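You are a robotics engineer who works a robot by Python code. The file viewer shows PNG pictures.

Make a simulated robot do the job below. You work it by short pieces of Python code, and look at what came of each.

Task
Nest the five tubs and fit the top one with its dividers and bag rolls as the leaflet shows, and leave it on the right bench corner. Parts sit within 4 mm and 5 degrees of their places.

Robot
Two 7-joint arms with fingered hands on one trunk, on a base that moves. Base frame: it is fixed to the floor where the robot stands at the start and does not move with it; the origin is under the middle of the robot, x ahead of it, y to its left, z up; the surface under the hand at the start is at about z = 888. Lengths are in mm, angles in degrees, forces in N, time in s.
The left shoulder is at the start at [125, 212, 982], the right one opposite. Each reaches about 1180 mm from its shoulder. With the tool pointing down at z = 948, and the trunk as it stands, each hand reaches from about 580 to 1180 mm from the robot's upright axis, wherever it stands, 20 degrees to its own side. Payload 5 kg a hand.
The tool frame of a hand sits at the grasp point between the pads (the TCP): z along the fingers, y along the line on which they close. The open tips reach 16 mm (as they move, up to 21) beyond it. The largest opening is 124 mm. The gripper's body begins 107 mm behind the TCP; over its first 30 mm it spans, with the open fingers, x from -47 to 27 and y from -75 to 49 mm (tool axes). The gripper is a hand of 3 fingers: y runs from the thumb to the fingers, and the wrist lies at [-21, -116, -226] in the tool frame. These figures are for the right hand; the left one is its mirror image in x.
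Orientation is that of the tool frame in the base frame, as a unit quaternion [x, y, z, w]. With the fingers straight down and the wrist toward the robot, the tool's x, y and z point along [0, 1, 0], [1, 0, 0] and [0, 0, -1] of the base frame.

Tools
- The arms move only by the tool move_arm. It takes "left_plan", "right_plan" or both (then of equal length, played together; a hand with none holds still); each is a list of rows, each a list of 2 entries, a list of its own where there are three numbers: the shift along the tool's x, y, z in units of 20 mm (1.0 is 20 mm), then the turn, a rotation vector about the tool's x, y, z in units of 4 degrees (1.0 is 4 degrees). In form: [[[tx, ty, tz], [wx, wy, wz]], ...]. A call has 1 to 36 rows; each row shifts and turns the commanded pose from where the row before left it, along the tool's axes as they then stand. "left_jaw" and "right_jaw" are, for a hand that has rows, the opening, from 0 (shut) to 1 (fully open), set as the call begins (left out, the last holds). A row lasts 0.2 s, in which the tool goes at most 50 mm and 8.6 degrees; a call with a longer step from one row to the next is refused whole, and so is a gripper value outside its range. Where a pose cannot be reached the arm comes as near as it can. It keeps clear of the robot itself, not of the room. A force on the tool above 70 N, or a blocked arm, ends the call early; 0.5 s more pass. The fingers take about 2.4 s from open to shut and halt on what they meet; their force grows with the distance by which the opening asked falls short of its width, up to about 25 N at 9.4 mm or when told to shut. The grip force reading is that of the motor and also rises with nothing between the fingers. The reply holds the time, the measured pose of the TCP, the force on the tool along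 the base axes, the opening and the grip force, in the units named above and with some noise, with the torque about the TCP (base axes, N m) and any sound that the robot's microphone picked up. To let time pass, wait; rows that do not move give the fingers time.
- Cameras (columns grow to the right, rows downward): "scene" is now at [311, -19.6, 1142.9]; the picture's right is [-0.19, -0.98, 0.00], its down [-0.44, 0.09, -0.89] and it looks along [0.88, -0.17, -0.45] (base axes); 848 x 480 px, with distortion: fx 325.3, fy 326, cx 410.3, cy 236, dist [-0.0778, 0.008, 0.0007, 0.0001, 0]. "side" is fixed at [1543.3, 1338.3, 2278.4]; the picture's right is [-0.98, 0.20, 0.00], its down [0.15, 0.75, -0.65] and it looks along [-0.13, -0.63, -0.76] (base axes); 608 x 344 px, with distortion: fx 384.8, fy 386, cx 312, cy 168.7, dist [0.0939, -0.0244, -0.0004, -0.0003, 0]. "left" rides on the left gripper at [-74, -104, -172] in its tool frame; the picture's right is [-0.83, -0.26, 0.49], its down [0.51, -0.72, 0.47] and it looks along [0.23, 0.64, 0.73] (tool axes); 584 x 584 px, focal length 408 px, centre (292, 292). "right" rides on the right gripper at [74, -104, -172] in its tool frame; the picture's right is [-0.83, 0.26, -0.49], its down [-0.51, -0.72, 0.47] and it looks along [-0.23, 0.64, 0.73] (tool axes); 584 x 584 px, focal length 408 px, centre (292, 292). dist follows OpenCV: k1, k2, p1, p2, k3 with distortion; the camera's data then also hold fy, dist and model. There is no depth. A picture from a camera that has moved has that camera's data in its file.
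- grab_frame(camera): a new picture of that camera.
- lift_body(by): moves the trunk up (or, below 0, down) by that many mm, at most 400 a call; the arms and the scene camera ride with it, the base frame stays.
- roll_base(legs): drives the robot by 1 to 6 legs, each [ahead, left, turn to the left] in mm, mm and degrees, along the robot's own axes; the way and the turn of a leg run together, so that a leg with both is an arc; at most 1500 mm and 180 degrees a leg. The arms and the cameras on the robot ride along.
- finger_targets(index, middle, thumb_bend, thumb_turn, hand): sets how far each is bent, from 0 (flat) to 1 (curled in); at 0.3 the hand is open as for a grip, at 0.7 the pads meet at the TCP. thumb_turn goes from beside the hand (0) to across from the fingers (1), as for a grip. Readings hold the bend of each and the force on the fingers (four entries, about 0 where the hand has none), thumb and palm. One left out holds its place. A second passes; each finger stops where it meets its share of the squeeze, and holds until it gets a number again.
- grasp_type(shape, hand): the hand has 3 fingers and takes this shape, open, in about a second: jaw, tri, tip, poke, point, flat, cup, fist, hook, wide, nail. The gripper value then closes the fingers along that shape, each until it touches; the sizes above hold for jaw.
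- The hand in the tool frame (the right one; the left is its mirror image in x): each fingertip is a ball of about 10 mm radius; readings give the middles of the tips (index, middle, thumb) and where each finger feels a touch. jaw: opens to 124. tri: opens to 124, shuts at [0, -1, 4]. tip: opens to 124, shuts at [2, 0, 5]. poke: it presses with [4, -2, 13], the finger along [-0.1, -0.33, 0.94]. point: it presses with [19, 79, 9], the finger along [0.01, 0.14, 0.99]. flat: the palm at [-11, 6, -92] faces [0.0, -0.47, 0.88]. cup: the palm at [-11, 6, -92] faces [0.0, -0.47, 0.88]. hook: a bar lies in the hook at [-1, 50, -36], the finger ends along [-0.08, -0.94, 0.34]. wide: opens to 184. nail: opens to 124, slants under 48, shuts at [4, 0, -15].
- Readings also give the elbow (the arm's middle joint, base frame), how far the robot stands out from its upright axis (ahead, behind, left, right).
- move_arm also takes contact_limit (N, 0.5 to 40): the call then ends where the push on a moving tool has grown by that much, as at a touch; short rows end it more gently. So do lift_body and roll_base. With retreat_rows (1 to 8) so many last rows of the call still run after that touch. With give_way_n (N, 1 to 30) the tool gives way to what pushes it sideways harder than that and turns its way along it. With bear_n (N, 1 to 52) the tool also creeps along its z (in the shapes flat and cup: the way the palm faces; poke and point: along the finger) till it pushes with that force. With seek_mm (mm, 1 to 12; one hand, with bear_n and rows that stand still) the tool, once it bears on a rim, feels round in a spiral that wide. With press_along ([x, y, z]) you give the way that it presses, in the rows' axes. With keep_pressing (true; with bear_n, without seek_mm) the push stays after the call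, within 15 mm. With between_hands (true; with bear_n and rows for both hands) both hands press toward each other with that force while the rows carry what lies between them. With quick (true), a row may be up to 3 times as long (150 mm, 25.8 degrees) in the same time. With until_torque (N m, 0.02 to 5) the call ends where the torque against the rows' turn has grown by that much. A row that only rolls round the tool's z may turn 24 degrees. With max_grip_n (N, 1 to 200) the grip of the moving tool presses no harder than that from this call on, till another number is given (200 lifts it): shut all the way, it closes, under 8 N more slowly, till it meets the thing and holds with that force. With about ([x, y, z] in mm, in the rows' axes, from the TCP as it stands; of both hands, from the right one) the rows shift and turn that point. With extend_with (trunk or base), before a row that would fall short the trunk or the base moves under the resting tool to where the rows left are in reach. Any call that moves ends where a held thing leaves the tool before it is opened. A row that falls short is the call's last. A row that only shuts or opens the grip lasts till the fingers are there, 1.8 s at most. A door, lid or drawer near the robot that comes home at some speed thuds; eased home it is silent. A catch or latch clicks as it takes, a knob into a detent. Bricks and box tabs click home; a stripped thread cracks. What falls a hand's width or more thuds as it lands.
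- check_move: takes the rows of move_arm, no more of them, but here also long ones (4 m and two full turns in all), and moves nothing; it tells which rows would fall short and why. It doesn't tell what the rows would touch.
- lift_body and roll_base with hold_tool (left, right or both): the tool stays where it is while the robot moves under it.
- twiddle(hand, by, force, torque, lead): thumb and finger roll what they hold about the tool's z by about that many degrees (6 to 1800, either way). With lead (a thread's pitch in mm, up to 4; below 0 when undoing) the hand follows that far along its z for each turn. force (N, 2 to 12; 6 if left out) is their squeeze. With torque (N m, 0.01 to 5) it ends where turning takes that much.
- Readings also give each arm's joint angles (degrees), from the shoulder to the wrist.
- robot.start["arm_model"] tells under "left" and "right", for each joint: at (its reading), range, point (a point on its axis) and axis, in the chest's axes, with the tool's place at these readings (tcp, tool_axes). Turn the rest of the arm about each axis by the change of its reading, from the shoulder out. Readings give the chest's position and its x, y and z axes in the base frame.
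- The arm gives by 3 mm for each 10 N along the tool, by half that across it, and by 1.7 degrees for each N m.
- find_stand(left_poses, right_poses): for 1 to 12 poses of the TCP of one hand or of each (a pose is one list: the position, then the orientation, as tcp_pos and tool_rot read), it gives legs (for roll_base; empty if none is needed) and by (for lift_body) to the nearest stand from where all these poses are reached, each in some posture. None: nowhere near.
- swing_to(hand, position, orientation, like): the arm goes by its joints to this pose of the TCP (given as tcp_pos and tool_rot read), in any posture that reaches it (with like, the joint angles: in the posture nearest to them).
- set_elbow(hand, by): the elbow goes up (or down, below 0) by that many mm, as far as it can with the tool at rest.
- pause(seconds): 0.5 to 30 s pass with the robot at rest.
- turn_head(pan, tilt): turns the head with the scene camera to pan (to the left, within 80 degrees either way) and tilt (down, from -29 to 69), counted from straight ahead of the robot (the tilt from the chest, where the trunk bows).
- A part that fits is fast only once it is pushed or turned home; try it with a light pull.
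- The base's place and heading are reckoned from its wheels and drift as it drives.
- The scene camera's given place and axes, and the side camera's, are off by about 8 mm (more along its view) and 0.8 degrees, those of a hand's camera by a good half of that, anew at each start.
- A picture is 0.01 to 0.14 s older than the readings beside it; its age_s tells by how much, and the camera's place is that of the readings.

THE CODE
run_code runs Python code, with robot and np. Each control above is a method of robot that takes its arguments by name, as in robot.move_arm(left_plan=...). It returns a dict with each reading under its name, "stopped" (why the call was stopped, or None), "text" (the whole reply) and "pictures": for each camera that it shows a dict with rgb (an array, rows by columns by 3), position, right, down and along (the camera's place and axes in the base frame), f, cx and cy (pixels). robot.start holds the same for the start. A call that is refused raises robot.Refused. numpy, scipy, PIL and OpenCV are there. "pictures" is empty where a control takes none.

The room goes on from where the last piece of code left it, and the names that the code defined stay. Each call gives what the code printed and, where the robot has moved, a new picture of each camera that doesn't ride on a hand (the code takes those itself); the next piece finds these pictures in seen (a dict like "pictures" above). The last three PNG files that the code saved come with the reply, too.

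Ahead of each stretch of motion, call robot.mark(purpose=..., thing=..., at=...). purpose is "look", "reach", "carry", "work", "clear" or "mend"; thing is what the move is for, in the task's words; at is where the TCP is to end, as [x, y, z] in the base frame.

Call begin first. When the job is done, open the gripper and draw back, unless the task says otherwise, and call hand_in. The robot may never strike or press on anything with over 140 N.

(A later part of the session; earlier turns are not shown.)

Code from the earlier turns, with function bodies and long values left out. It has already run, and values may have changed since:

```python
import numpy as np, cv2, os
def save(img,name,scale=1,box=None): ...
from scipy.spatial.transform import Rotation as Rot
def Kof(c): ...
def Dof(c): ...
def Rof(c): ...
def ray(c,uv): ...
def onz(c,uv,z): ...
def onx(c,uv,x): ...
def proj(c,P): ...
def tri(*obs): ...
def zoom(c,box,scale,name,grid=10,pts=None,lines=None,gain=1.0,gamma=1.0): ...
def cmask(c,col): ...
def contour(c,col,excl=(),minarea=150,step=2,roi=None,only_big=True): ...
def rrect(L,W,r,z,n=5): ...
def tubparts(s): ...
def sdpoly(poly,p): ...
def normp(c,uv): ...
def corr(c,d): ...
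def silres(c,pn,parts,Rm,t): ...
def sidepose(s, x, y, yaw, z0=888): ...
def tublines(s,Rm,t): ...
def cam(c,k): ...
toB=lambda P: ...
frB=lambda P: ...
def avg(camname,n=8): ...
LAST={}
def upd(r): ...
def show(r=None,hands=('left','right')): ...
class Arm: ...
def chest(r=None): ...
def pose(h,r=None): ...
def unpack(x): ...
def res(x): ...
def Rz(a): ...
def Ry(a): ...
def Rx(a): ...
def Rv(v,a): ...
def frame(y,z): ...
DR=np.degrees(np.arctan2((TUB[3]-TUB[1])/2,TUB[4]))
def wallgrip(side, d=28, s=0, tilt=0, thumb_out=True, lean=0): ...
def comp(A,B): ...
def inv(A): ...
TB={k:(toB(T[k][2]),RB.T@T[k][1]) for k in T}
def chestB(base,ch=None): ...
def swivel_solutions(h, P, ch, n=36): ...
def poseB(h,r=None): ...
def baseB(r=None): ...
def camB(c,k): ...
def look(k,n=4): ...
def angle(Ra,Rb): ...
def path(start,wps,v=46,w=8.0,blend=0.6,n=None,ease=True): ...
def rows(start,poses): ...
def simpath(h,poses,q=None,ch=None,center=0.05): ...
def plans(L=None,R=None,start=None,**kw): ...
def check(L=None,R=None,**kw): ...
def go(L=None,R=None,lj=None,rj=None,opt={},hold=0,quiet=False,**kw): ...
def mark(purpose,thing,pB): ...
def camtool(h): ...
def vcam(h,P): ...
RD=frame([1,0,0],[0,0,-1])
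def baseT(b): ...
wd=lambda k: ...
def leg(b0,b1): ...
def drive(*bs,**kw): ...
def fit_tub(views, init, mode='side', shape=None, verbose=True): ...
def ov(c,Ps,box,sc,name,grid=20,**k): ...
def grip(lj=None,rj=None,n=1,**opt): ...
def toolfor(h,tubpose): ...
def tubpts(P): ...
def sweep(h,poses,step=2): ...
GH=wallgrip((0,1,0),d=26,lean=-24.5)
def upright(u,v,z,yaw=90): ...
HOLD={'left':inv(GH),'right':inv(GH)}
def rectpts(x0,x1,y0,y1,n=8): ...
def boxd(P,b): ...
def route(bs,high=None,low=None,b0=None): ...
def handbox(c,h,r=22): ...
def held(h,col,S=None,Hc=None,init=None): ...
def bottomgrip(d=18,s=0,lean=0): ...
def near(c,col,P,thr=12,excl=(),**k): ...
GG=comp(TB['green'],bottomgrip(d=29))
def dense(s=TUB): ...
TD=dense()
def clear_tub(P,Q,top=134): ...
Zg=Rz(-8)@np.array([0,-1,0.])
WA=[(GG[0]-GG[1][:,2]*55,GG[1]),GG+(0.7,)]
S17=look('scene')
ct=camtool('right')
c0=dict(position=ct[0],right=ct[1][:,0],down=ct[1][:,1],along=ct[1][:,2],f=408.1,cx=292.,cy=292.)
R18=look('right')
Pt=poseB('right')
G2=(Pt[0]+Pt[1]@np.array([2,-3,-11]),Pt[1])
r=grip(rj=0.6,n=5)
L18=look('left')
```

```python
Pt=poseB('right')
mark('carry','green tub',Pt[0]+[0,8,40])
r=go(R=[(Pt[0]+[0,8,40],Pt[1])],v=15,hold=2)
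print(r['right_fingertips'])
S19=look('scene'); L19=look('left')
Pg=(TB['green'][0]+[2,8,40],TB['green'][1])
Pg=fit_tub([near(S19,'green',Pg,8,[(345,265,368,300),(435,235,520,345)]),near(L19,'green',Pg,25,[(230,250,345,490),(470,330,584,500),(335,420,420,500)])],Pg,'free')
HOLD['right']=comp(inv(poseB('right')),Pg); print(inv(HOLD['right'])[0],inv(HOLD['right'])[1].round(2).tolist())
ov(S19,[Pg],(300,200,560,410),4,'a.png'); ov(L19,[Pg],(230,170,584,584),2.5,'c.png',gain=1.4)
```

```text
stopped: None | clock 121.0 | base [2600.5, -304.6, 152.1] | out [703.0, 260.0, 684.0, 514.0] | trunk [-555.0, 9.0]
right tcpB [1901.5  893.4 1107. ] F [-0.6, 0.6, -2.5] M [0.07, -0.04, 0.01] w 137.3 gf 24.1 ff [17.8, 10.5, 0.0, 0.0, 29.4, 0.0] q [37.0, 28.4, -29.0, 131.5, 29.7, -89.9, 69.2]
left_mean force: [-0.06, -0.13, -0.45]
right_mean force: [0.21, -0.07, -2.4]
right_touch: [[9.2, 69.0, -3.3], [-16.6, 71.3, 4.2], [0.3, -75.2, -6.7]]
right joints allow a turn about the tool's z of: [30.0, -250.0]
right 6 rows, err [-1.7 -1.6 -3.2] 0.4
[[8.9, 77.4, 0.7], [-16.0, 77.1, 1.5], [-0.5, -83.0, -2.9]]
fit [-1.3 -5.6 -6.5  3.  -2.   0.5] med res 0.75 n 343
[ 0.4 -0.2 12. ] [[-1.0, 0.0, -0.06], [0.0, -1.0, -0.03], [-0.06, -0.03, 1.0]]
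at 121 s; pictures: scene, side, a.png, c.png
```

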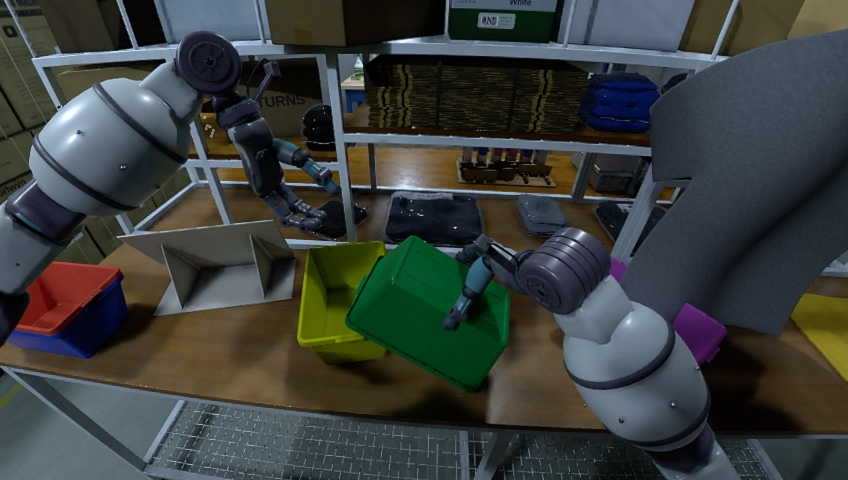

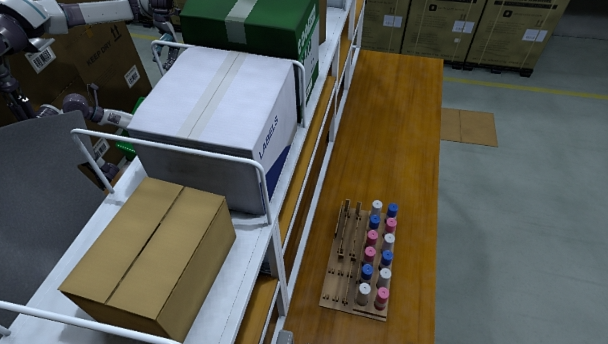

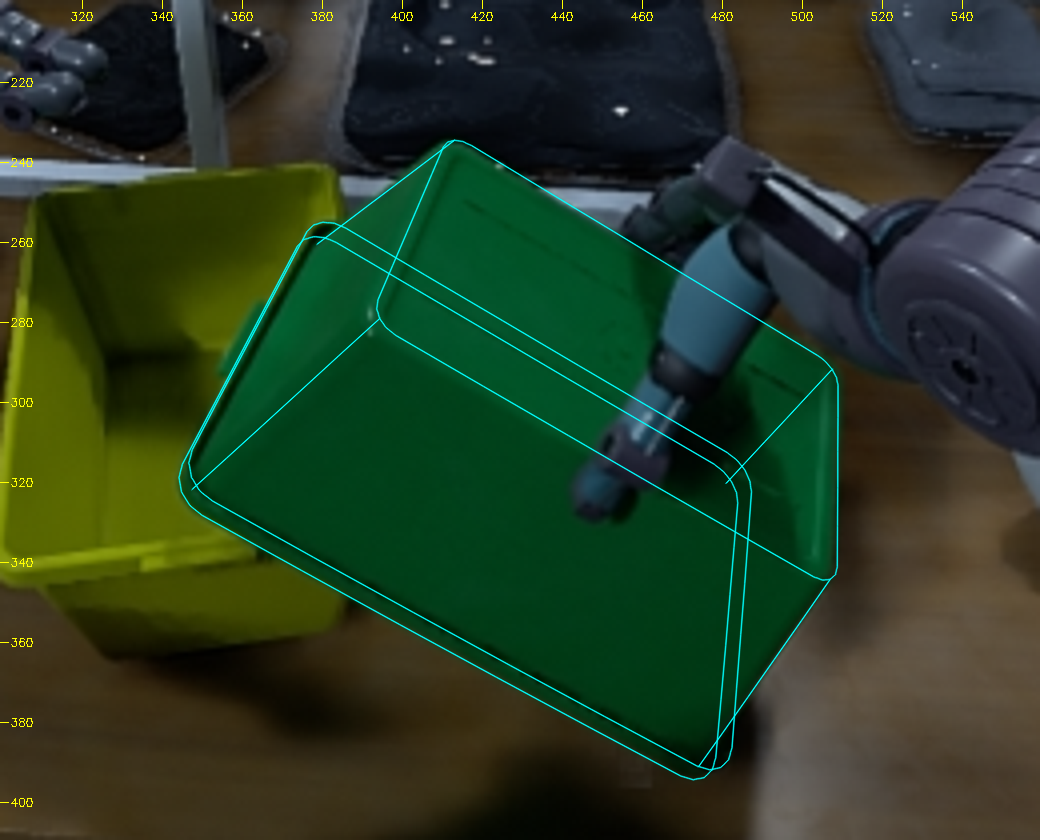

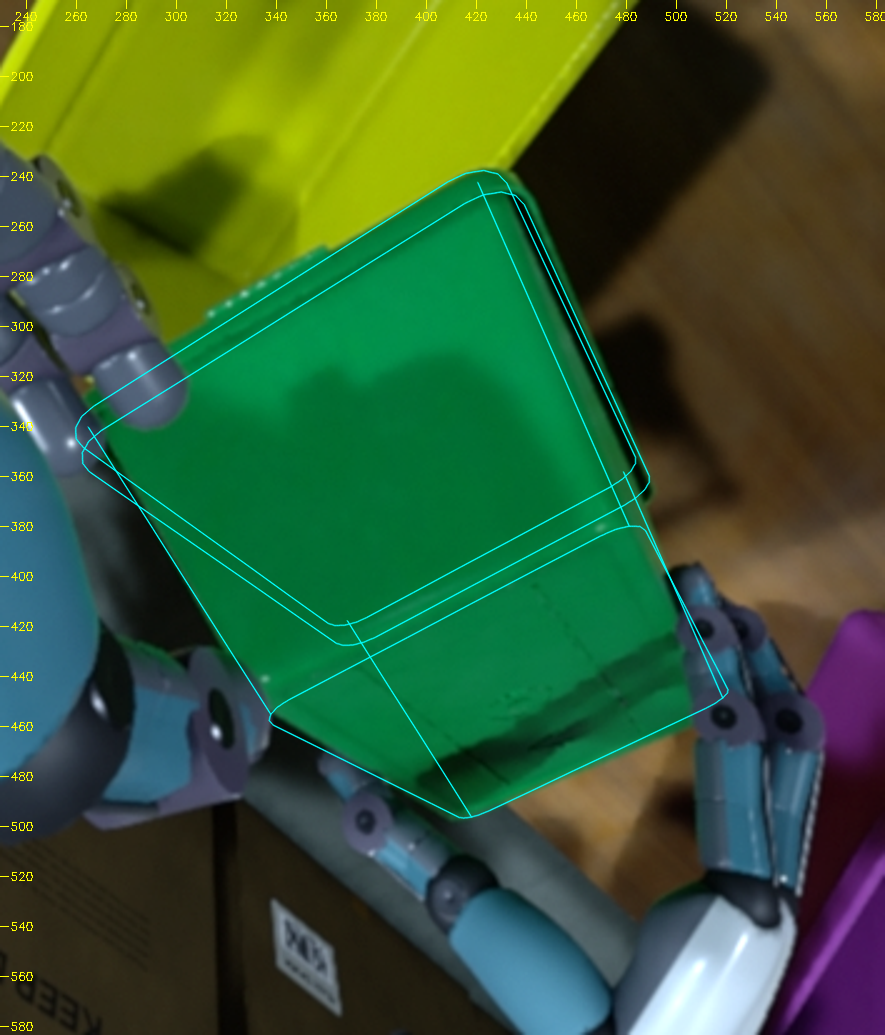

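```python
HO=(np.array([1885,840,1170])-Zg*67,frame([0,0,1],Zg)); Rho=toolfor('right',HO); Pt=poseB('right')
sl=lambda A,B,f: A@Rot.from_rotvec(Rot.from_matrix(A.T@B).as_rotvec()*f).as_matrix()
WB=[(Pt[0]+[-5,15,60],sl(Pt[1],Rho[1],.2)),(Rho[0]+[0,5,30],sl(Pt[1],Rho[1],.7)),Rho]
GWl=wallgrip((0,1,0),d=26,lean=-20); wdir=lambda P: P[1]@np.array([0,np.sin(np.radians(DR)),np.cos(np.radians(DR))])
hb=comp(HO,GWl); PL=poseB('left')
WL=[(PL[0]+[0,3,10],sl(PL[1],hb[1],.6),0.05),(hb[0]+wdir(HO)*70,hb[1])]
WL=[(hb[0]+wdir(HO)*70,hb[1])]
PP=check(L=WL,R=WB,v=40,w=7.5)
tips=np.array([[-8,35,4],[16,35,4],[0,-37,3],[0,55,-20],[0,65,-50]])
for (q,ep,er,pts),P,Q in list(zip(simpath('right',PP['right']),PP['right'],PP['left'])):
    Tt=comp(P,HOLD['right']); X=TD@Tt[1].T+Tt[0]; tp=tips@Q[1].T+Q[0]
    print(P[0],round(ep),pts[5],'olive',clear_tub(Tt,TB['olive']).round(),'zmin',X[:,2].min().round(),'left',np.linalg.norm(X[:,None]-tp[None],axis=2).min().round())
```

```text
15 rows: every row is in reach
left fingertips at the last pose, as now bent (base frame): [[1986.0, -151.0, 1243.0], [2006.0, -164.0, 1243.0], [2013.0, -125.0, 1306.0]]
right fingertips at the last pose, as now bent (base frame): [[2088.0, 4.0, 1095.0], [2107.0, -12.0, 1094.0], [2095.0, -2.0, 1255.0]]
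[1900.5  896.3 1118.6] 0 [2037.  1009.1 1301.4] olive 36.0 zmin 932.0 left 149.0
[1898.8  901.4 1138.7] 0 [2026.4 1019.9 1324.2] olive 54.0 zmin 942.0 left 117.0
[1897.2  906.1 1158.4] 0 [2015.5 1031.3 1345.6] olive 70.0 zmin 954.0 left 84.0
[1896.2  907.4 1169.7] 0 [2005.5 1040.1 1357.3] olive 77.0 zmin 961.0 left 61.0
[1895.7  906.3 1174.8] 0 [1996.4 1046.9 1361.4] olive 75.0 zmin 964.0 left 41.0
[1895.2  905.  1179.5] 0 [1988.  1053.9 1363.8] olive 72.0 zmin 969.0 left 32.0
[1894.7  903.7 1184.2] 0 [1980.3 1061.1 1364.9] olive 68.0 zmin 978.0 left 32.0
[1894.2  902.4 1188.9] 0 [1973.4 1068.4 1364.7] olive 60.0 zmin 989.0 left 32.0
[1893.7  901.1 1193.6] 0 [1967.6 1075.6 1363.4] olive 48.0 zmin 1003.0 left 32.0
[1893.3  899.8 1197.2] 0 [1962.8 1082.7 1359.8] olive 34.0 zmin 1018.0 left 30.0
[1893.1  898.6 1194.5] 0 [1959.5 1089.4 1349.2] olive 28.0 zmin 1029.0 left 32.0
[1893.1  897.4 1187.6] 0 [1957.5 1095.6 1333.5] olive 29.0 zmin 1038.0 left 36.0
[1893.1  896.2 1180.5] 0 [1956.7 1101.3 1316.9] olive 35.0 zmin 1049.0 left 40.0
[1893.1  895.  1173.7] 0 [1957.1 1106.  1300.7] olive 42.0 zmin 1060.0 left 43.0
[1893.1  894.4 1169.8] 0 [1957.9 1108.4 1291.2] olive 46.0 zmin 1068.0 left 43.0
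at 121 s; pictures: scene, side
```

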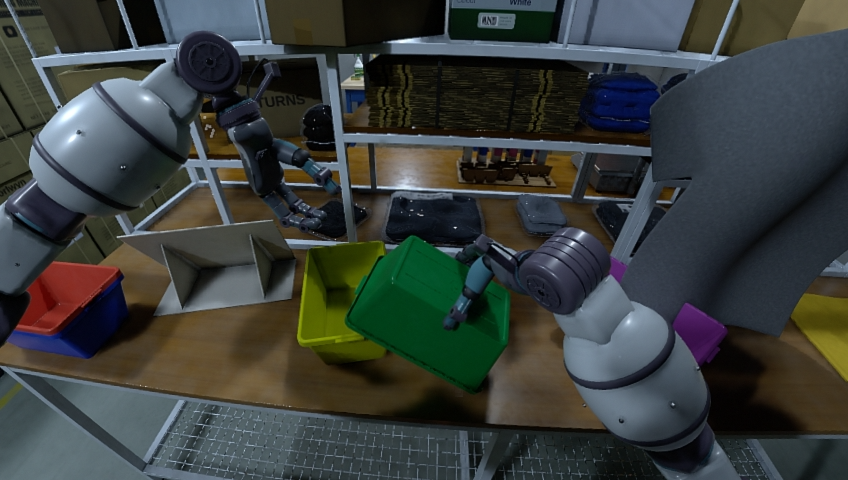

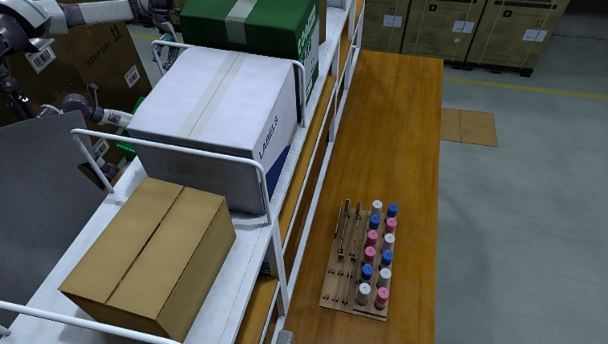

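```python
WL=[(hb[0]+wdir(HO)*100,hb[1])]
mark('carry','green tub',Rho[0])
r=go(L=WL,R=WB,v=40,w=7.5)
print(r['right_fingertips'])
S20=look('scene'); L20=look('left')
Pg=comp(poseB('right'),HOLD['right'])
Pg=fit_tub([near(S20,'green',Pg,10),near(L20,'green',Pg,30,[(150,280,345,520)])],Pg,'free')
HOLD['right']=comp(inv(poseB('right')),Pg); print(inv(HOLD['right'])[0],inv(HOLD['right'])[1].round(2).tolist())
ov(S20,[Pg],(260,120,600,380),4,'a.png'); ov(L20,[Pg],(0,0,584,584),2,'c.png',50,gain=1.4)
```

```text
stopped: None | clock 124.5 | base [2600.5, -304.6, 152.1] | out [707.0, 260.0, 671.0, 508.0] | trunk [-555.0, 9.0]
left tcpB [1866.1  699.2 1282.3] F [-0.8, -0.3, -0.3] M [-0.04, -0.03, 0.04] w 52.8 gf 0.0 ff [0.0, 0.1, 0.1, 0.0, 0.0, 0.0] q [80.1, 52.5, -49.0, 106.8, 101.9, -101.7, 139.3]
right tcpB [1893.1  896.  1171.5] F [-0.2, -0.3, -2.2] M [0.14, -0.07, -0.01] w 136.1 gf 25.2 ff [20.0, 11.6, 0.0, 0.0, 29.3, 0.0] q [36.7, 27.0, -14.5, 119.2, 78.7, -92.2, 148.2]
right_touch: [[9.3, 68.6, -4.6], [-15.3, 71.1, 4.4], [-0.5, -75.3, -6.0]]
left joints allow a turn about the tool's z of: [300.0, -70.0]
right joints allow a turn about the tool's z of: [30.0, -360.0]
left 15 rows, err [1.  0.9 0.3] 0.2
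right 15 rows, err [0.  1.6 1.7] 0.4
[[8.9, 77.4, 0.7], [-15.2, 78.0, 3.2], [1.0, -81.3, -2.7]]
fit [-1.8 -1.9  4.6  2.6 -1.2  0. ] med res 0.69 n 617
[ 1.9 -4.4 10.1] [[-1.0, -0.01, -0.06], [0.01, -1.0, 0.02], [-0.06, 0.02, 1.0]]
at 124 s; pictures: scene, side, a.png, c.png
```

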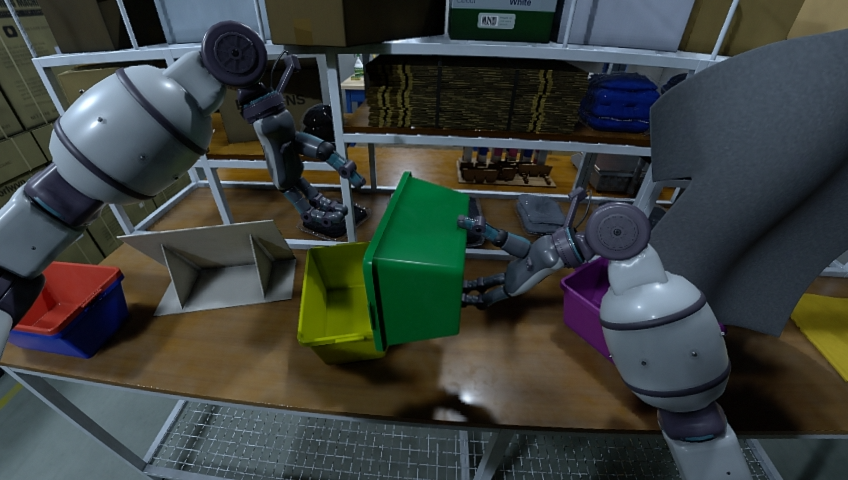

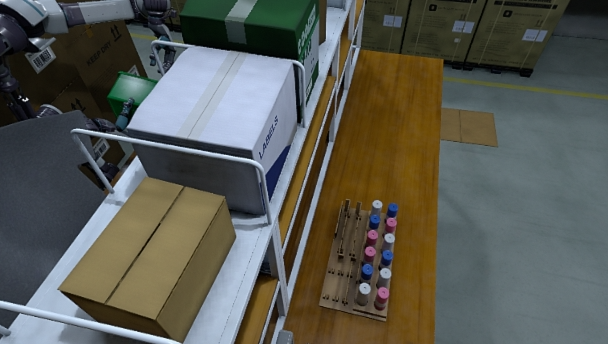

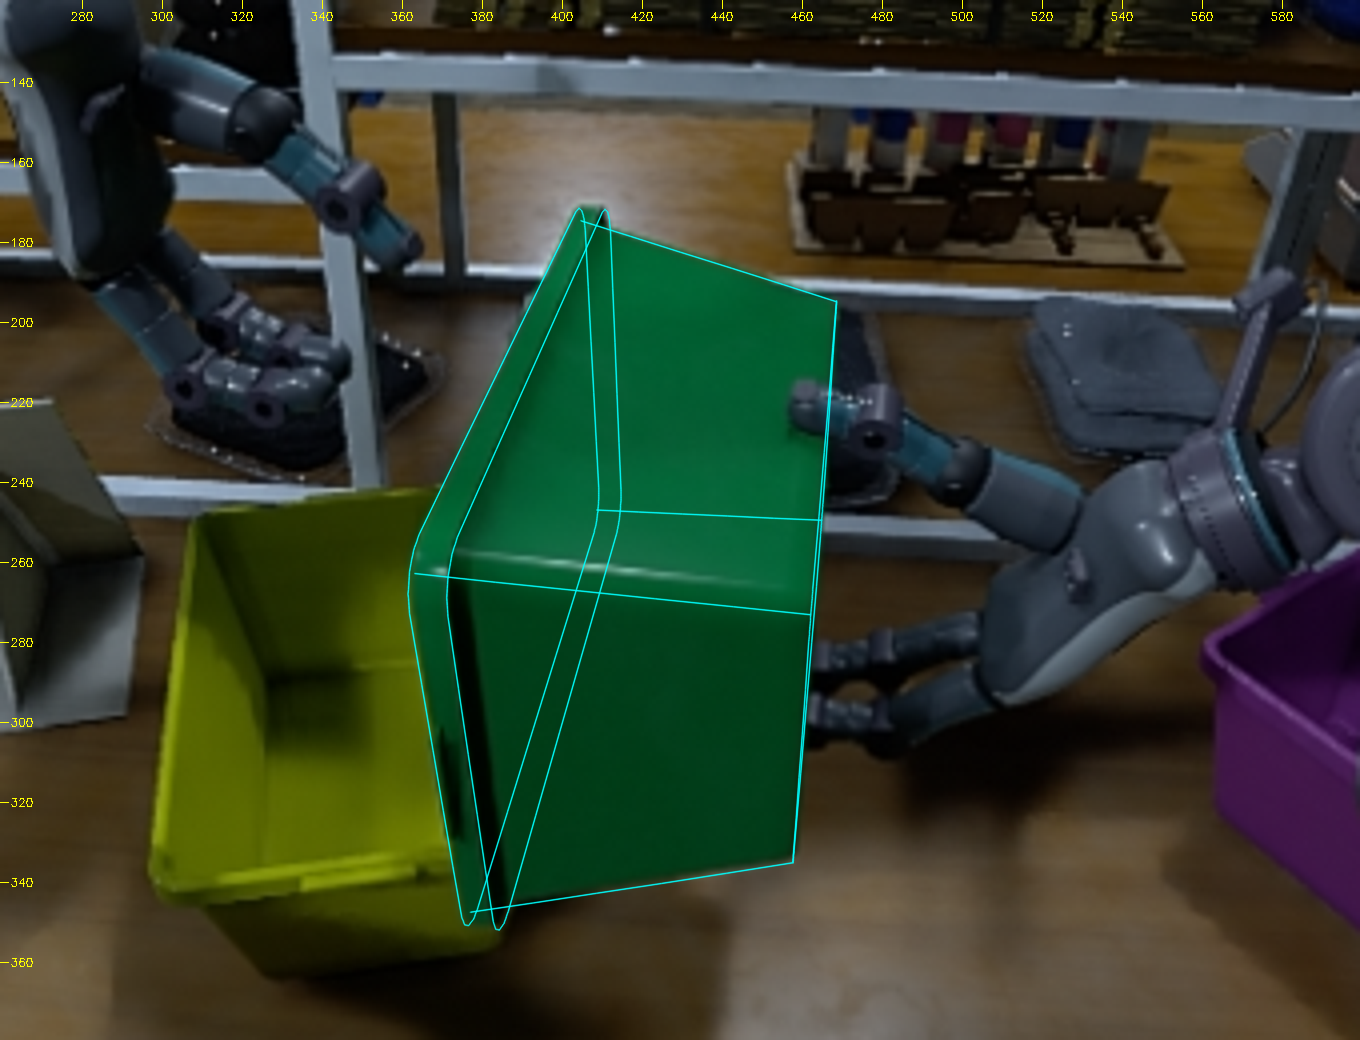

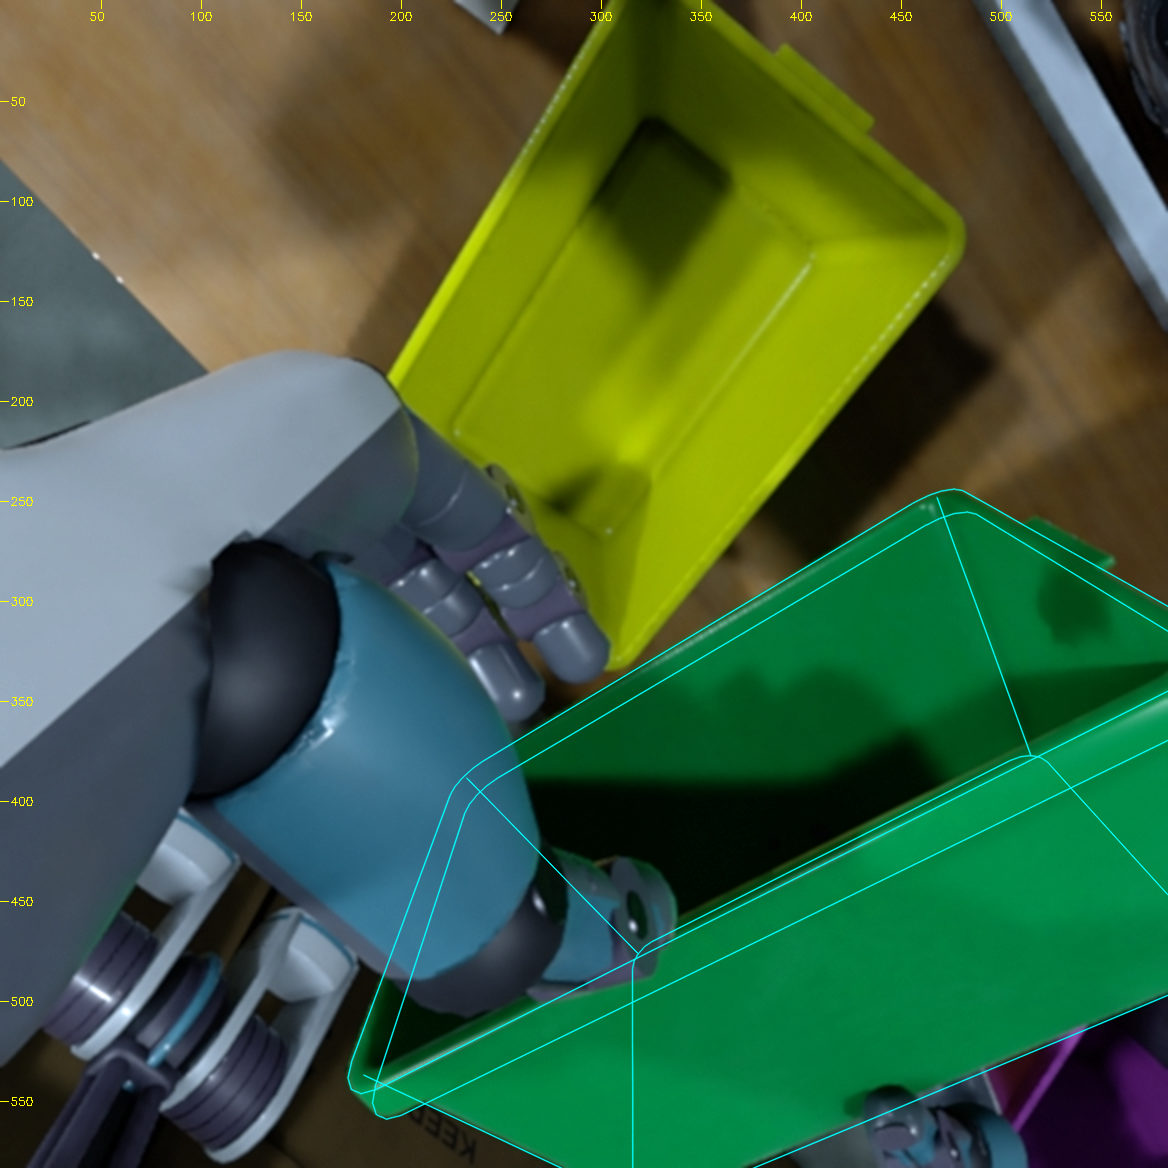

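```python
GWl=wallgrip((0,1,0),d=26,lean=-17); hb=comp(Pg,GWl)
mark('reach','green tub',hb[0])
r=go(L=[(hb[0]+wdir(Pg)*55,hb[1]),hb+(0.8,)],v=30,blend=0.5)
if not r['stopped'] and np.linalg.norm(r['left_wrist_force'])<3:
    r=grip(lj=0)
    if r['left_finger forces'][4]<15: r=grip(lj=0,n=2)
    show()
S21=look('scene'); zoom(S21,(260,120,600,380),3,'a.png',20)
```

```text
stopped: None | clock 125.9 | base [2600.5, -304.6, 152.1] | out [703.0, 260.0, 634.0, 508.0] | trunk [-555.0, 9.0]
left tcpB [1876.3  791.5 1266. ] F [-0.3, 0.2, -0.4] M [-0.01, 0.01, 0.06] w 52.8 gf 0.1 ff [0.0, 0.1, 0.0, 0.0, 0.0, 0.0] q [77.5, 46.2, -49.9, 109.4, 100.9, -95.0, 146.6]
right_touch: [[9.5, 69.2, -5.1], [-15.1, 71.0, 3.6], [2.2, -74.3, -6.2]]
left joints allow a turn about the tool's z of: [310.0, -70.0]
left 5 rows, err [0.1 0.7 2.1] 0.2
stopped: None | clock 128.6 | base [2600.5, -304.6, 152.1] | out [703.0, 260.0, 634.0, 508.0] | trunk [-555.0, 9.0]
left tcpB [1876.   791.6 1265.5] F [-0.5, -0.3, 0.5] M [0.06, -0.02, -0.02] w 0.0 gf 24.9 ff [10.8, 5.9, 0.0, 0.1, 17.6, 0.0] q [77.4, 46.2, -49.9, 109.4, 100.9, -94.9, 146.5]
left_mean force: [-0.05, -0.04, 0.13]
left_touch: [[-7.4, 3.5, 3.3], [14.3, 2.5, 3.0], [-0.4, -0.2, 5.4]]
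right_mean force: [0.11, 0.15, -2.29]
right_touch: [[9.0, 69.1, -5.3], [-15.1, 71.0, 5.5], [0.4, -75.3, -6.3]]
left joints allow a turn about the tool's z of: [310.0, -70.0]
left tips [[-8.6, 9.4, 5.6], [14.5, 9.5, 4.7], [-0.3, -8.2, 3.2]] bend [0.7, 0.7, 0.7, 1.0]
stopped: None | clock 128.6 | base [2600.5, -304.6, 152.1] | out [703.0, 260.0, 634.0, 508.0] | trunk [-555.0, 9.0]
left tcpB [1876.   791.6 1265.5] F [-0.5, -0.3, 0.5] M [0.06, -0.02, -0.02] w 0.0 gf 24.9 ff [10.8, 5.9, 0.0, 0.1, 17.6, 0.0] q [77.4, 46.2, -49.9, 109.4, 100.9, -94.9, 146.5]
right tcpB [1892.1  895.5 1171.5] F [0.9, 0.0, -3.2] M [0.06, -0.12, -0.01] w 136.3 gf 25.5 ff [19.6, 12.6, 0.0, 0.0, 29.2, 0.1] q [36.6, 27.0, -14.5, 119.1, 78.8, -92.1, 148.0]
left_mean force: [-0.05, -0.04, 0.13]
left_touch: [[-7.4, 3.5, 3.3], [14.3, 2.5, 3.0], [-0.4, -0.2, 5.4]]
right_mean force: [0.11, 0.15, -2.29]
right_touch: [[9.0, 69.1, -5.3], [-15.1, 71.0, 5.5], [0.4, -75.3, -6.3]]
left joints allow a turn about the tool's z of: [310.0, -70.0]
at 129 s; pictures: scene, side, a.png
```

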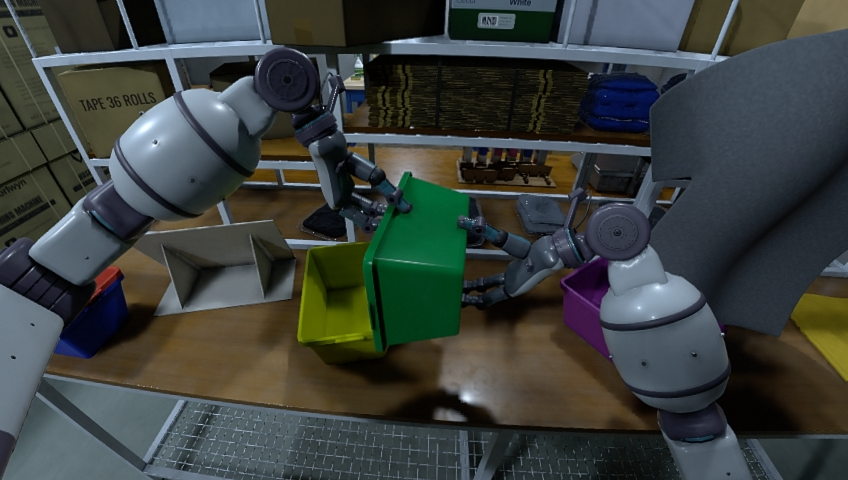

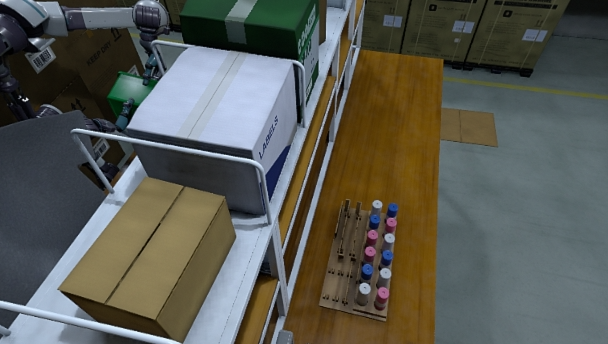

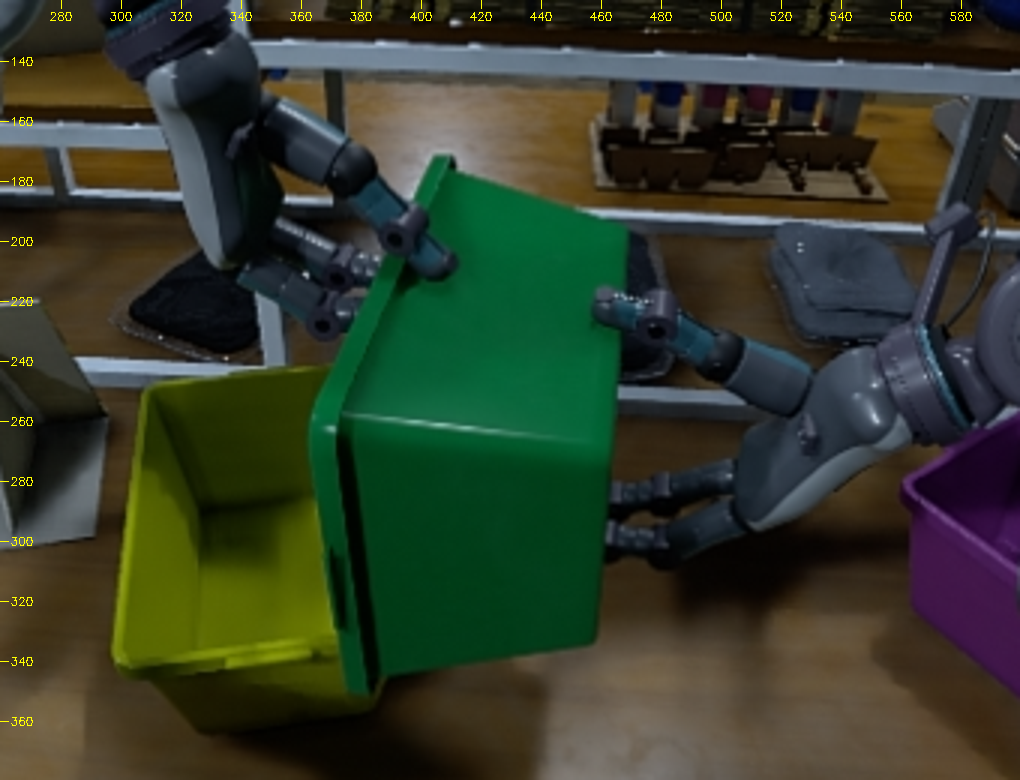

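```python
mark('clear','green tub',poseB('right')[0])
r=grip(rj=0.95)
HOLD['left']=inv(GH)
PL=poseB('left'); PR=poseB('right')
Lend=comp(upright(1800,620,1140,-92),GH)
WL=[(PL[0]+[0,-45,15],PL[1],0.7),(np.array([1880,660,1290.]),sl(PL[1],Lend[1],.45)),Lend]
GM=comp(TB['mag'],wallgrip((0,-1,0),d=26,lean=-20)); wdm=TB['mag'][1]@np.array([0,-np.sin(np.radians(DR)),np.cos(np.radians(DR))])
WR=[(PR[0]+[5,25,0],PR[1],0.3),(np.array([1930,1000,1160.]),sl(PR[1],GM[1],.3)),(GM[0]+wdm*70+[20,-60,20],GM[1])]
print(angle(PR[1],GM[1]),GM[0],swivel_solutions('right',GM,chestB(baseB()))[0])
PP=check(L=WL,R=WR,v=40,w=7.5)
for (q,ep,er,pts),P,Q,(ql,epl,_,_) in list(zip(simpath('right',PP['right']),PP['right'],PP['left'],simpath('left',PP['left'])))[::2]:
    Tt=comp(Q,HOLD['left']); X=TD@Tt[1].T+Tt[0]
    print(P[0],q.round(),round(ep),pts[3].round(),pts[5].round(),'| olive',clear_tub(Tt,TB['olive']).round(),X.min(0).round(),X.max(0).round(),round(epl))
```

```text
stopped: None | clock 130.1 | base [2600.5, -304.6, 152.1] | out [703.0, 260.0, 633.0, 508.0] | trunk [-555.0, 9.0]
right tcpB [1891.9  895.5 1171.5] F [-0.2, -0.3, -0.5] M [0.03, -0.01, -0.01] w 176.3 gf 0.0 ff [0.0, 0.1, 0.0, 0.0, 0.0, 0.0] q [36.6, 27.0, -14.5, 119.0, 78.8, -92.1, 148.0]
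left_mean force: [0.02, 0.01, 0.01]
left_touch: [[-10.1, 3.2, 3.1], [15.6, 2.6, 2.7], [-0.8, -2.3, -0.5]]
right_mean force: [-0.03, -0.1, -1.16]
right joints allow a turn about the tool's z of: [30.0, -360.0]
right tips [[9.0, 96.4, -15.3], [-15.2, 97.0, -13.0], [0.0, -99.2, -17.1]] bend [0.18, 0.18, 0.0, 1.0]
124.26047075834528 [1897.6 1245.9  999.9] (np.float64(21.07756984598467), array([ 14. ,   8.3,  -4. , 122.9, -46. , -84.1,  46.5]), array([2407.8, 1119.4,  900.3]))
20 rows: left hand would fall short: row 19, 20 (row 19: joint 4 at its end (1 is at the shoulder); short by 5.0 mm and 6.0 degrees; the last pose is in reach with the trunk moved by -250.0 mm; with extend_with the robot looks for a place from which the rows are in reach)
left fingertips at the last pose, as now bent (base frame): [[1970.0, -243.0, 1251.0], [1958.0, -267.0, 1252.0], [1979.0, -258.0, 1243.0]]
right fingertips at the last pose, as now bent (base frame): [[2224.0, 310.0, 1152.0], [2248.0, 314.0, 1151.0], [2257.0, 143.0, 1053.0]]
[1893.1  901.8 1171.5] [ 37.  29. -16. 119.  80. -90. 148.] 0 [2259. 1287. 1016.] [1957. 1116. 1293.] | olive 50.0 [1722.  737. 1070.] [2032.  930. 1278.] 0
[1899.3  925.9 1170.6] [ 38.  36. -18. 120.  83. -88. 147.] 0 [2266. 1329. 1044.] [1962. 1135. 1302.] | olive 57.0 [1718.  691. 1077.] [2024.  888. 1293.] 0
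[1912.   956.9 1166.2] [ 45.  44. -25. 122.  83. -91. 146.] 0 [2254. 1380. 1105.] [1972. 1133. 1340.] | olive 46.0 [1696.  647. 1068.] [2017.  859. 1315.] 0
[1925.   988.3 1161.6] [ 54.  50. -35. 124.  80. -95. 145.] 0 [2245. 1416. 1166.] [1986. 1120. 1371.] | olive 47.0 [1677.  586. 1069.] [2013.  843. 1335.] 0
[1929.4 1018.7 1152.4] [  63.   54.  -46.  126.   76. -100.  143.] 0 [2233. 1434. 1218.] [1995. 1099. 1385.] | olive 44.0 [1664.  532. 1066.] [2001.  824. 1350.] 0
[1928.6 1048.5 1140.2] [  73.   56.  -58.  127.   69. -104.  140.] 0 [2221. 1440. 1259.] [2003. 1074. 1382.] | olive 41.0 [1656.  492. 1063.] [1983.  808. 1353.] 0
[1927.7 1078.3 1128.1] [  81.   56.  -70.  129.   61. -109.  137.] 0 [2209. 1440. 1293.] [2014. 1049. 1366.] | olive 43.0 [1657.  470. 1065.] [1960.  796. 1344.] 0
[1926.8 1108.  1115.9] [  94.   55.  -90.  130.   54. -110.  137.] 0 [2194. 1437. 1346.] [2027. 1027. 1335.] | olive 58.0 [1663.  458. 1079.] [1933.  781. 1329.] 0
[1925.9 1137.8 1103.8] [ 104.   53. -107.  132.   45. -113.  137.] 0 [2176. 1423. 1388.] [2042. 1012. 1292.] | olive 83.0 [1677.  457. 1102.] [1915.  774. 1308.] 0
[1925.1 1166.8 1092. ] [ 114.   46. -128.  132.   40. -114.  142.] 0 [2145. 1389. 1446.] [2057. 1007. 1239.] | olive 111.0 [1696.  466. 1132.] [1901.  772. 1282.] 20
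at 130 s; pictures: scene, side
```

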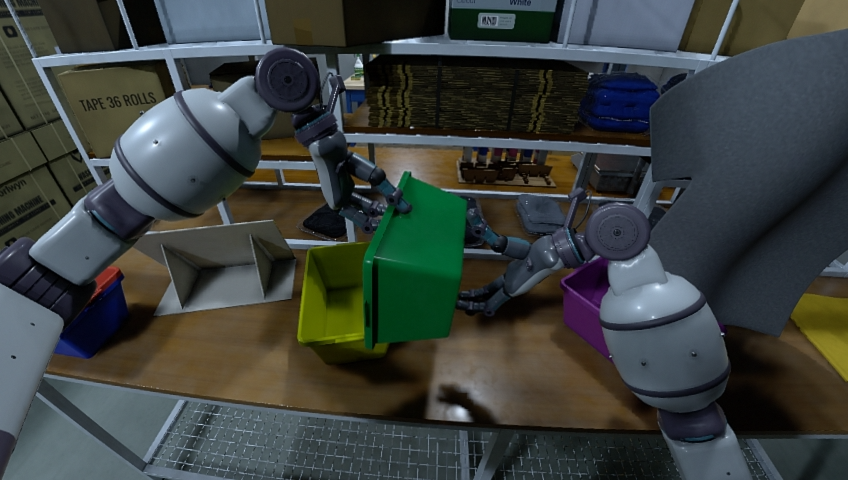

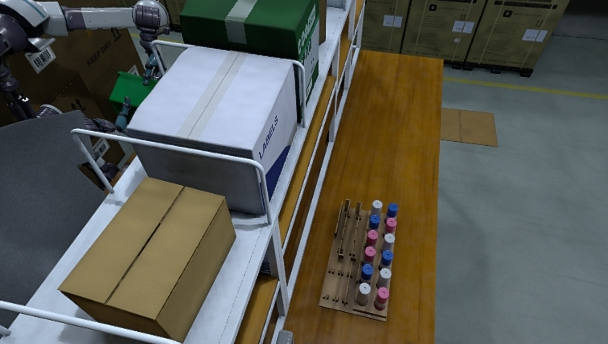

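```python
Lend=comp(upright(1770,600,1135,-92),GH)
WL=[(PL[0]+[0,-45,15],PL[1],0.7),(np.array([1865,650,1290.]),sl(PL[1],Lend[1],.45)),Lend]
Rm=Rz(180)@Ry(-35)@RD
WR=[(PR[0]+[5,25,0],PR[1],0.4),(np.array([1890,1000,1160.]),sl(PR[1],Rm,.5)),(np.array([1880,1100,1120.]),Rm),(GM[0]+wdm*70+[0,-40,10],GM[1])]
PP=check(L=WL,R=WR,v=40,w=8)
for (q,ep,er,pts),P,Q,(ql,epl,_,_) in list(zip(simpath('right',PP['right'],center=0.02),PP['right'],PP['left'],simpath('left',PP['left'])))[::2]:
    Tt=comp(Q,HOLD['left']); X=TD@Tt[1].T+Tt[0]
    print(P[0],q.round(),round(ep),pts[3].round(),pts[5].round(),'| olive',clear_tub(Tt,TB['olive']).round(),X.min(0).round(),X.max(0).round(),round(epl))
```

```text
28 rows: every row is in reach
left fingertips at the last pose, as now bent (base frame): [[1934.0, -249.0, 1246.0], [1922.0, -272.0, 1247.0], [1943.0, -263.0, 1238.0]]
right fingertips at the last pose, as now bent (base frame): [[2215.0, 336.0, 1142.0], [2238.0, 340.0, 1141.0], [2248.0, 170.0, 1043.0]]
[1893.6  904.1 1171.5] [ 36.  28. -14. 119.  80. -91. 148.] 0 [2260. 1280. 1012.] [1958. 1118. 1293.] | olive 48.0 [1722.  742. 1068.] [2032.  936. 1276.] 0
[1896.2  928.2 1170.4] [ 38.  33. -16. 119.  81. -91. 143.] 0 [2261. 1313. 1034.] [1960. 1134. 1306.] | olive 57.0 [1721.  712. 1078.] [2030.  906. 1284.] 0
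[1894.7  945.7 1167.9] [ 43.  38. -21. 120.  77. -92. 134.] 0 [2248. 1346. 1071.] [1962. 1129. 1331.] | olive 55.0 [1711.  680. 1075.] [2020.  880. 1298.] 0
[1893.2  963.1 1165.3] [ 47.  42. -26. 122.  72. -93. 125.] 0 [2241. 1372. 1106.] [1971. 1119. 1350.] | olive 47.0 [1692.  647. 1069.] [2012.  857. 1314.] 0
[1891.7  980.5 1162.8] [ 51.  46. -31. 124.  65. -92. 116.] 0 [2239. 1394. 1137.] [1986. 1108. 1362.] | olive 46.0 [1675.  601. 1068.] [2008.  844. 1329.] 0
[1890.1  998.2 1159.9] [ 54.  50. -37. 127.  58. -91. 108.] 0 [2242. 1412. 1163.] [2005. 1096. 1365.] | olive 49.0 [1661.  558. 1071.] [1999.  829. 1341.] 0
[1888.1 1019.3 1152.3] [ 55.  53. -41. 130.  48. -88. 100.] 0 [2255. 1430. 1182.] [2027. 1091. 1353.] | olive 44.0 [1649.  518. 1066.] [1986.  813. 1351.] 0
[1885.9 1041.2 1143.5] [ 55.  57. -46. 134.  37. -83.  92.] 0 [2274. 1447. 1195.] [2050. 1090. 1331.] | olive 41.0 [1641.  487. 1063.] [1971.  800. 1353.] 0
[1883.7 1063.1 1134.8] [ 53.  61. -49. 136.  25. -77.  85.] 0 [2300. 1464. 1206.] [2073. 1095. 1302.] | olive 40.0 [1638.  466. 1062.] [1953.  790. 1348.] 0
[1881.5 1085.  1126. ] [ 50.  65. -52. 137.  11. -69.  79.] 0 [2330. 1479. 1216.] [2093. 1108. 1266.] | olive 45.0 [1637.  452. 1066.] [1933.  778. 1339.] 0
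[1882.3 1108.4 1116.3] [ 47.  66. -54. 138.  -1. -70.  78.] 0 [2344. 1483. 1213.] [2107. 1110. 1237.] | olive 58.0 [1640.  443. 1076.] [1911.  766. 1327.] 0
[1889.2 1135.  1104.7] [ 46.  61. -54. 138.  -5. -89.  81.] 0 [2321. 1460. 1178.] [2104. 1077. 1229.] | olive 74.0 [1647.  440. 1091.] [1894.  758. 1311.] 0
[1896.1 1161.7 1093.1] [  46.   54.  -53.  135.   -9. -105.   83.] 0 [2295. 1431. 1144.] [2084. 1049. 1222.] | olive 92.0 [1657.  442. 1110.] [1881.  755. 1293.] 0
[1902.9 1187.7 1081.8] [  22.   21.  -18.  130.  -39. -103.   49.] 0 [2347. 1214.  940.] [2052. 1031. 1215.] | olive 110.0 [1665.  446. 1130.] [1874.  753. 1274.] 0
at 130 s; pictures: scene, side
```

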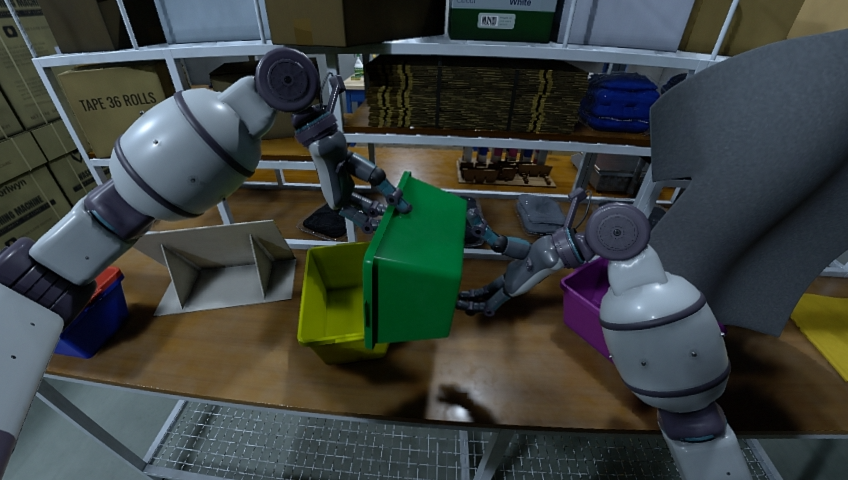

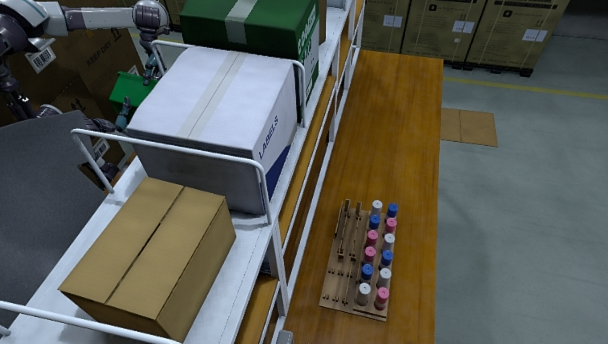

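```python
mark('carry','green tub',Lend[0])
WR=[(PR[0]+[5,25,0],PR[1],0.4),(np.array([1885,990,1160.]),sl(PR[1],Rm,.5)),(np.array([1875,1090,1115.]),Rm)]
r=go(L=WL,R=WR,v=40,w=7.5)
mark('reach','purple tub',GM[0])
r=upd(robot.grasp_type(shape='jaw',hand='right'))
S22=look('scene'); R22=look('right')
print(toB(LAST['right_elbow']))
ov(S22,[comp(poseB('left'),HOLD['left']),TB['mag']],(150,100,848,440),2.6,'a.png',50); ov(R22,[TB['mag']],(0,0,584,584),1.5,'b.png',50)
```

```text
stopped: None | clock 135.7 | base [2600.5, -304.6, 152.1] | out [699.0, 260.0, 751.0, 718.0] | trunk [-555.0, 9.0]
left tcpB [1863.3  593.8 1243.4] F [-0.5, -0.2, -2.8] M [-0.09, -0.24, 0.0] w 0.0 gf 25.4 ff [18.1, 7.8, 0.0, 0.0, 26.4, 0.1] q [73.7, 76.2, -64.0, 141.2, 19.1, -67.2, 76.7]
right tcpB [1874.6 1089.9 1115.4] F [-0.3, -0.3, 0.3] M [0.0, 0.0, 0.0] w 176.0 gf 0.1 ff [0.1, 0.0, 0.1, 0.0, 0.0, 0.0] q [40.8, 63.7, -46.1, 137.1, 1.4, -64.5, 70.7]
left_touch: [[-6.1, 3.8, 2.0], [14.5, 2.3, 2.2], [1.1, -0.2, 6.4]]
left joints allow a turn about the tool's z of: [250.0, -90.0]
right joints allow a turn about the tool's z of: [120.0, -280.0]
left 22 rows, err [-0.3 -2.9 -3.3] 0.7
right 22 rows, err [-0.4 -0.1  0.4] 0.1
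[2351.7 1471.9 1183.5]
at 137 s; pictures: scene, side, a.png, b.png
```

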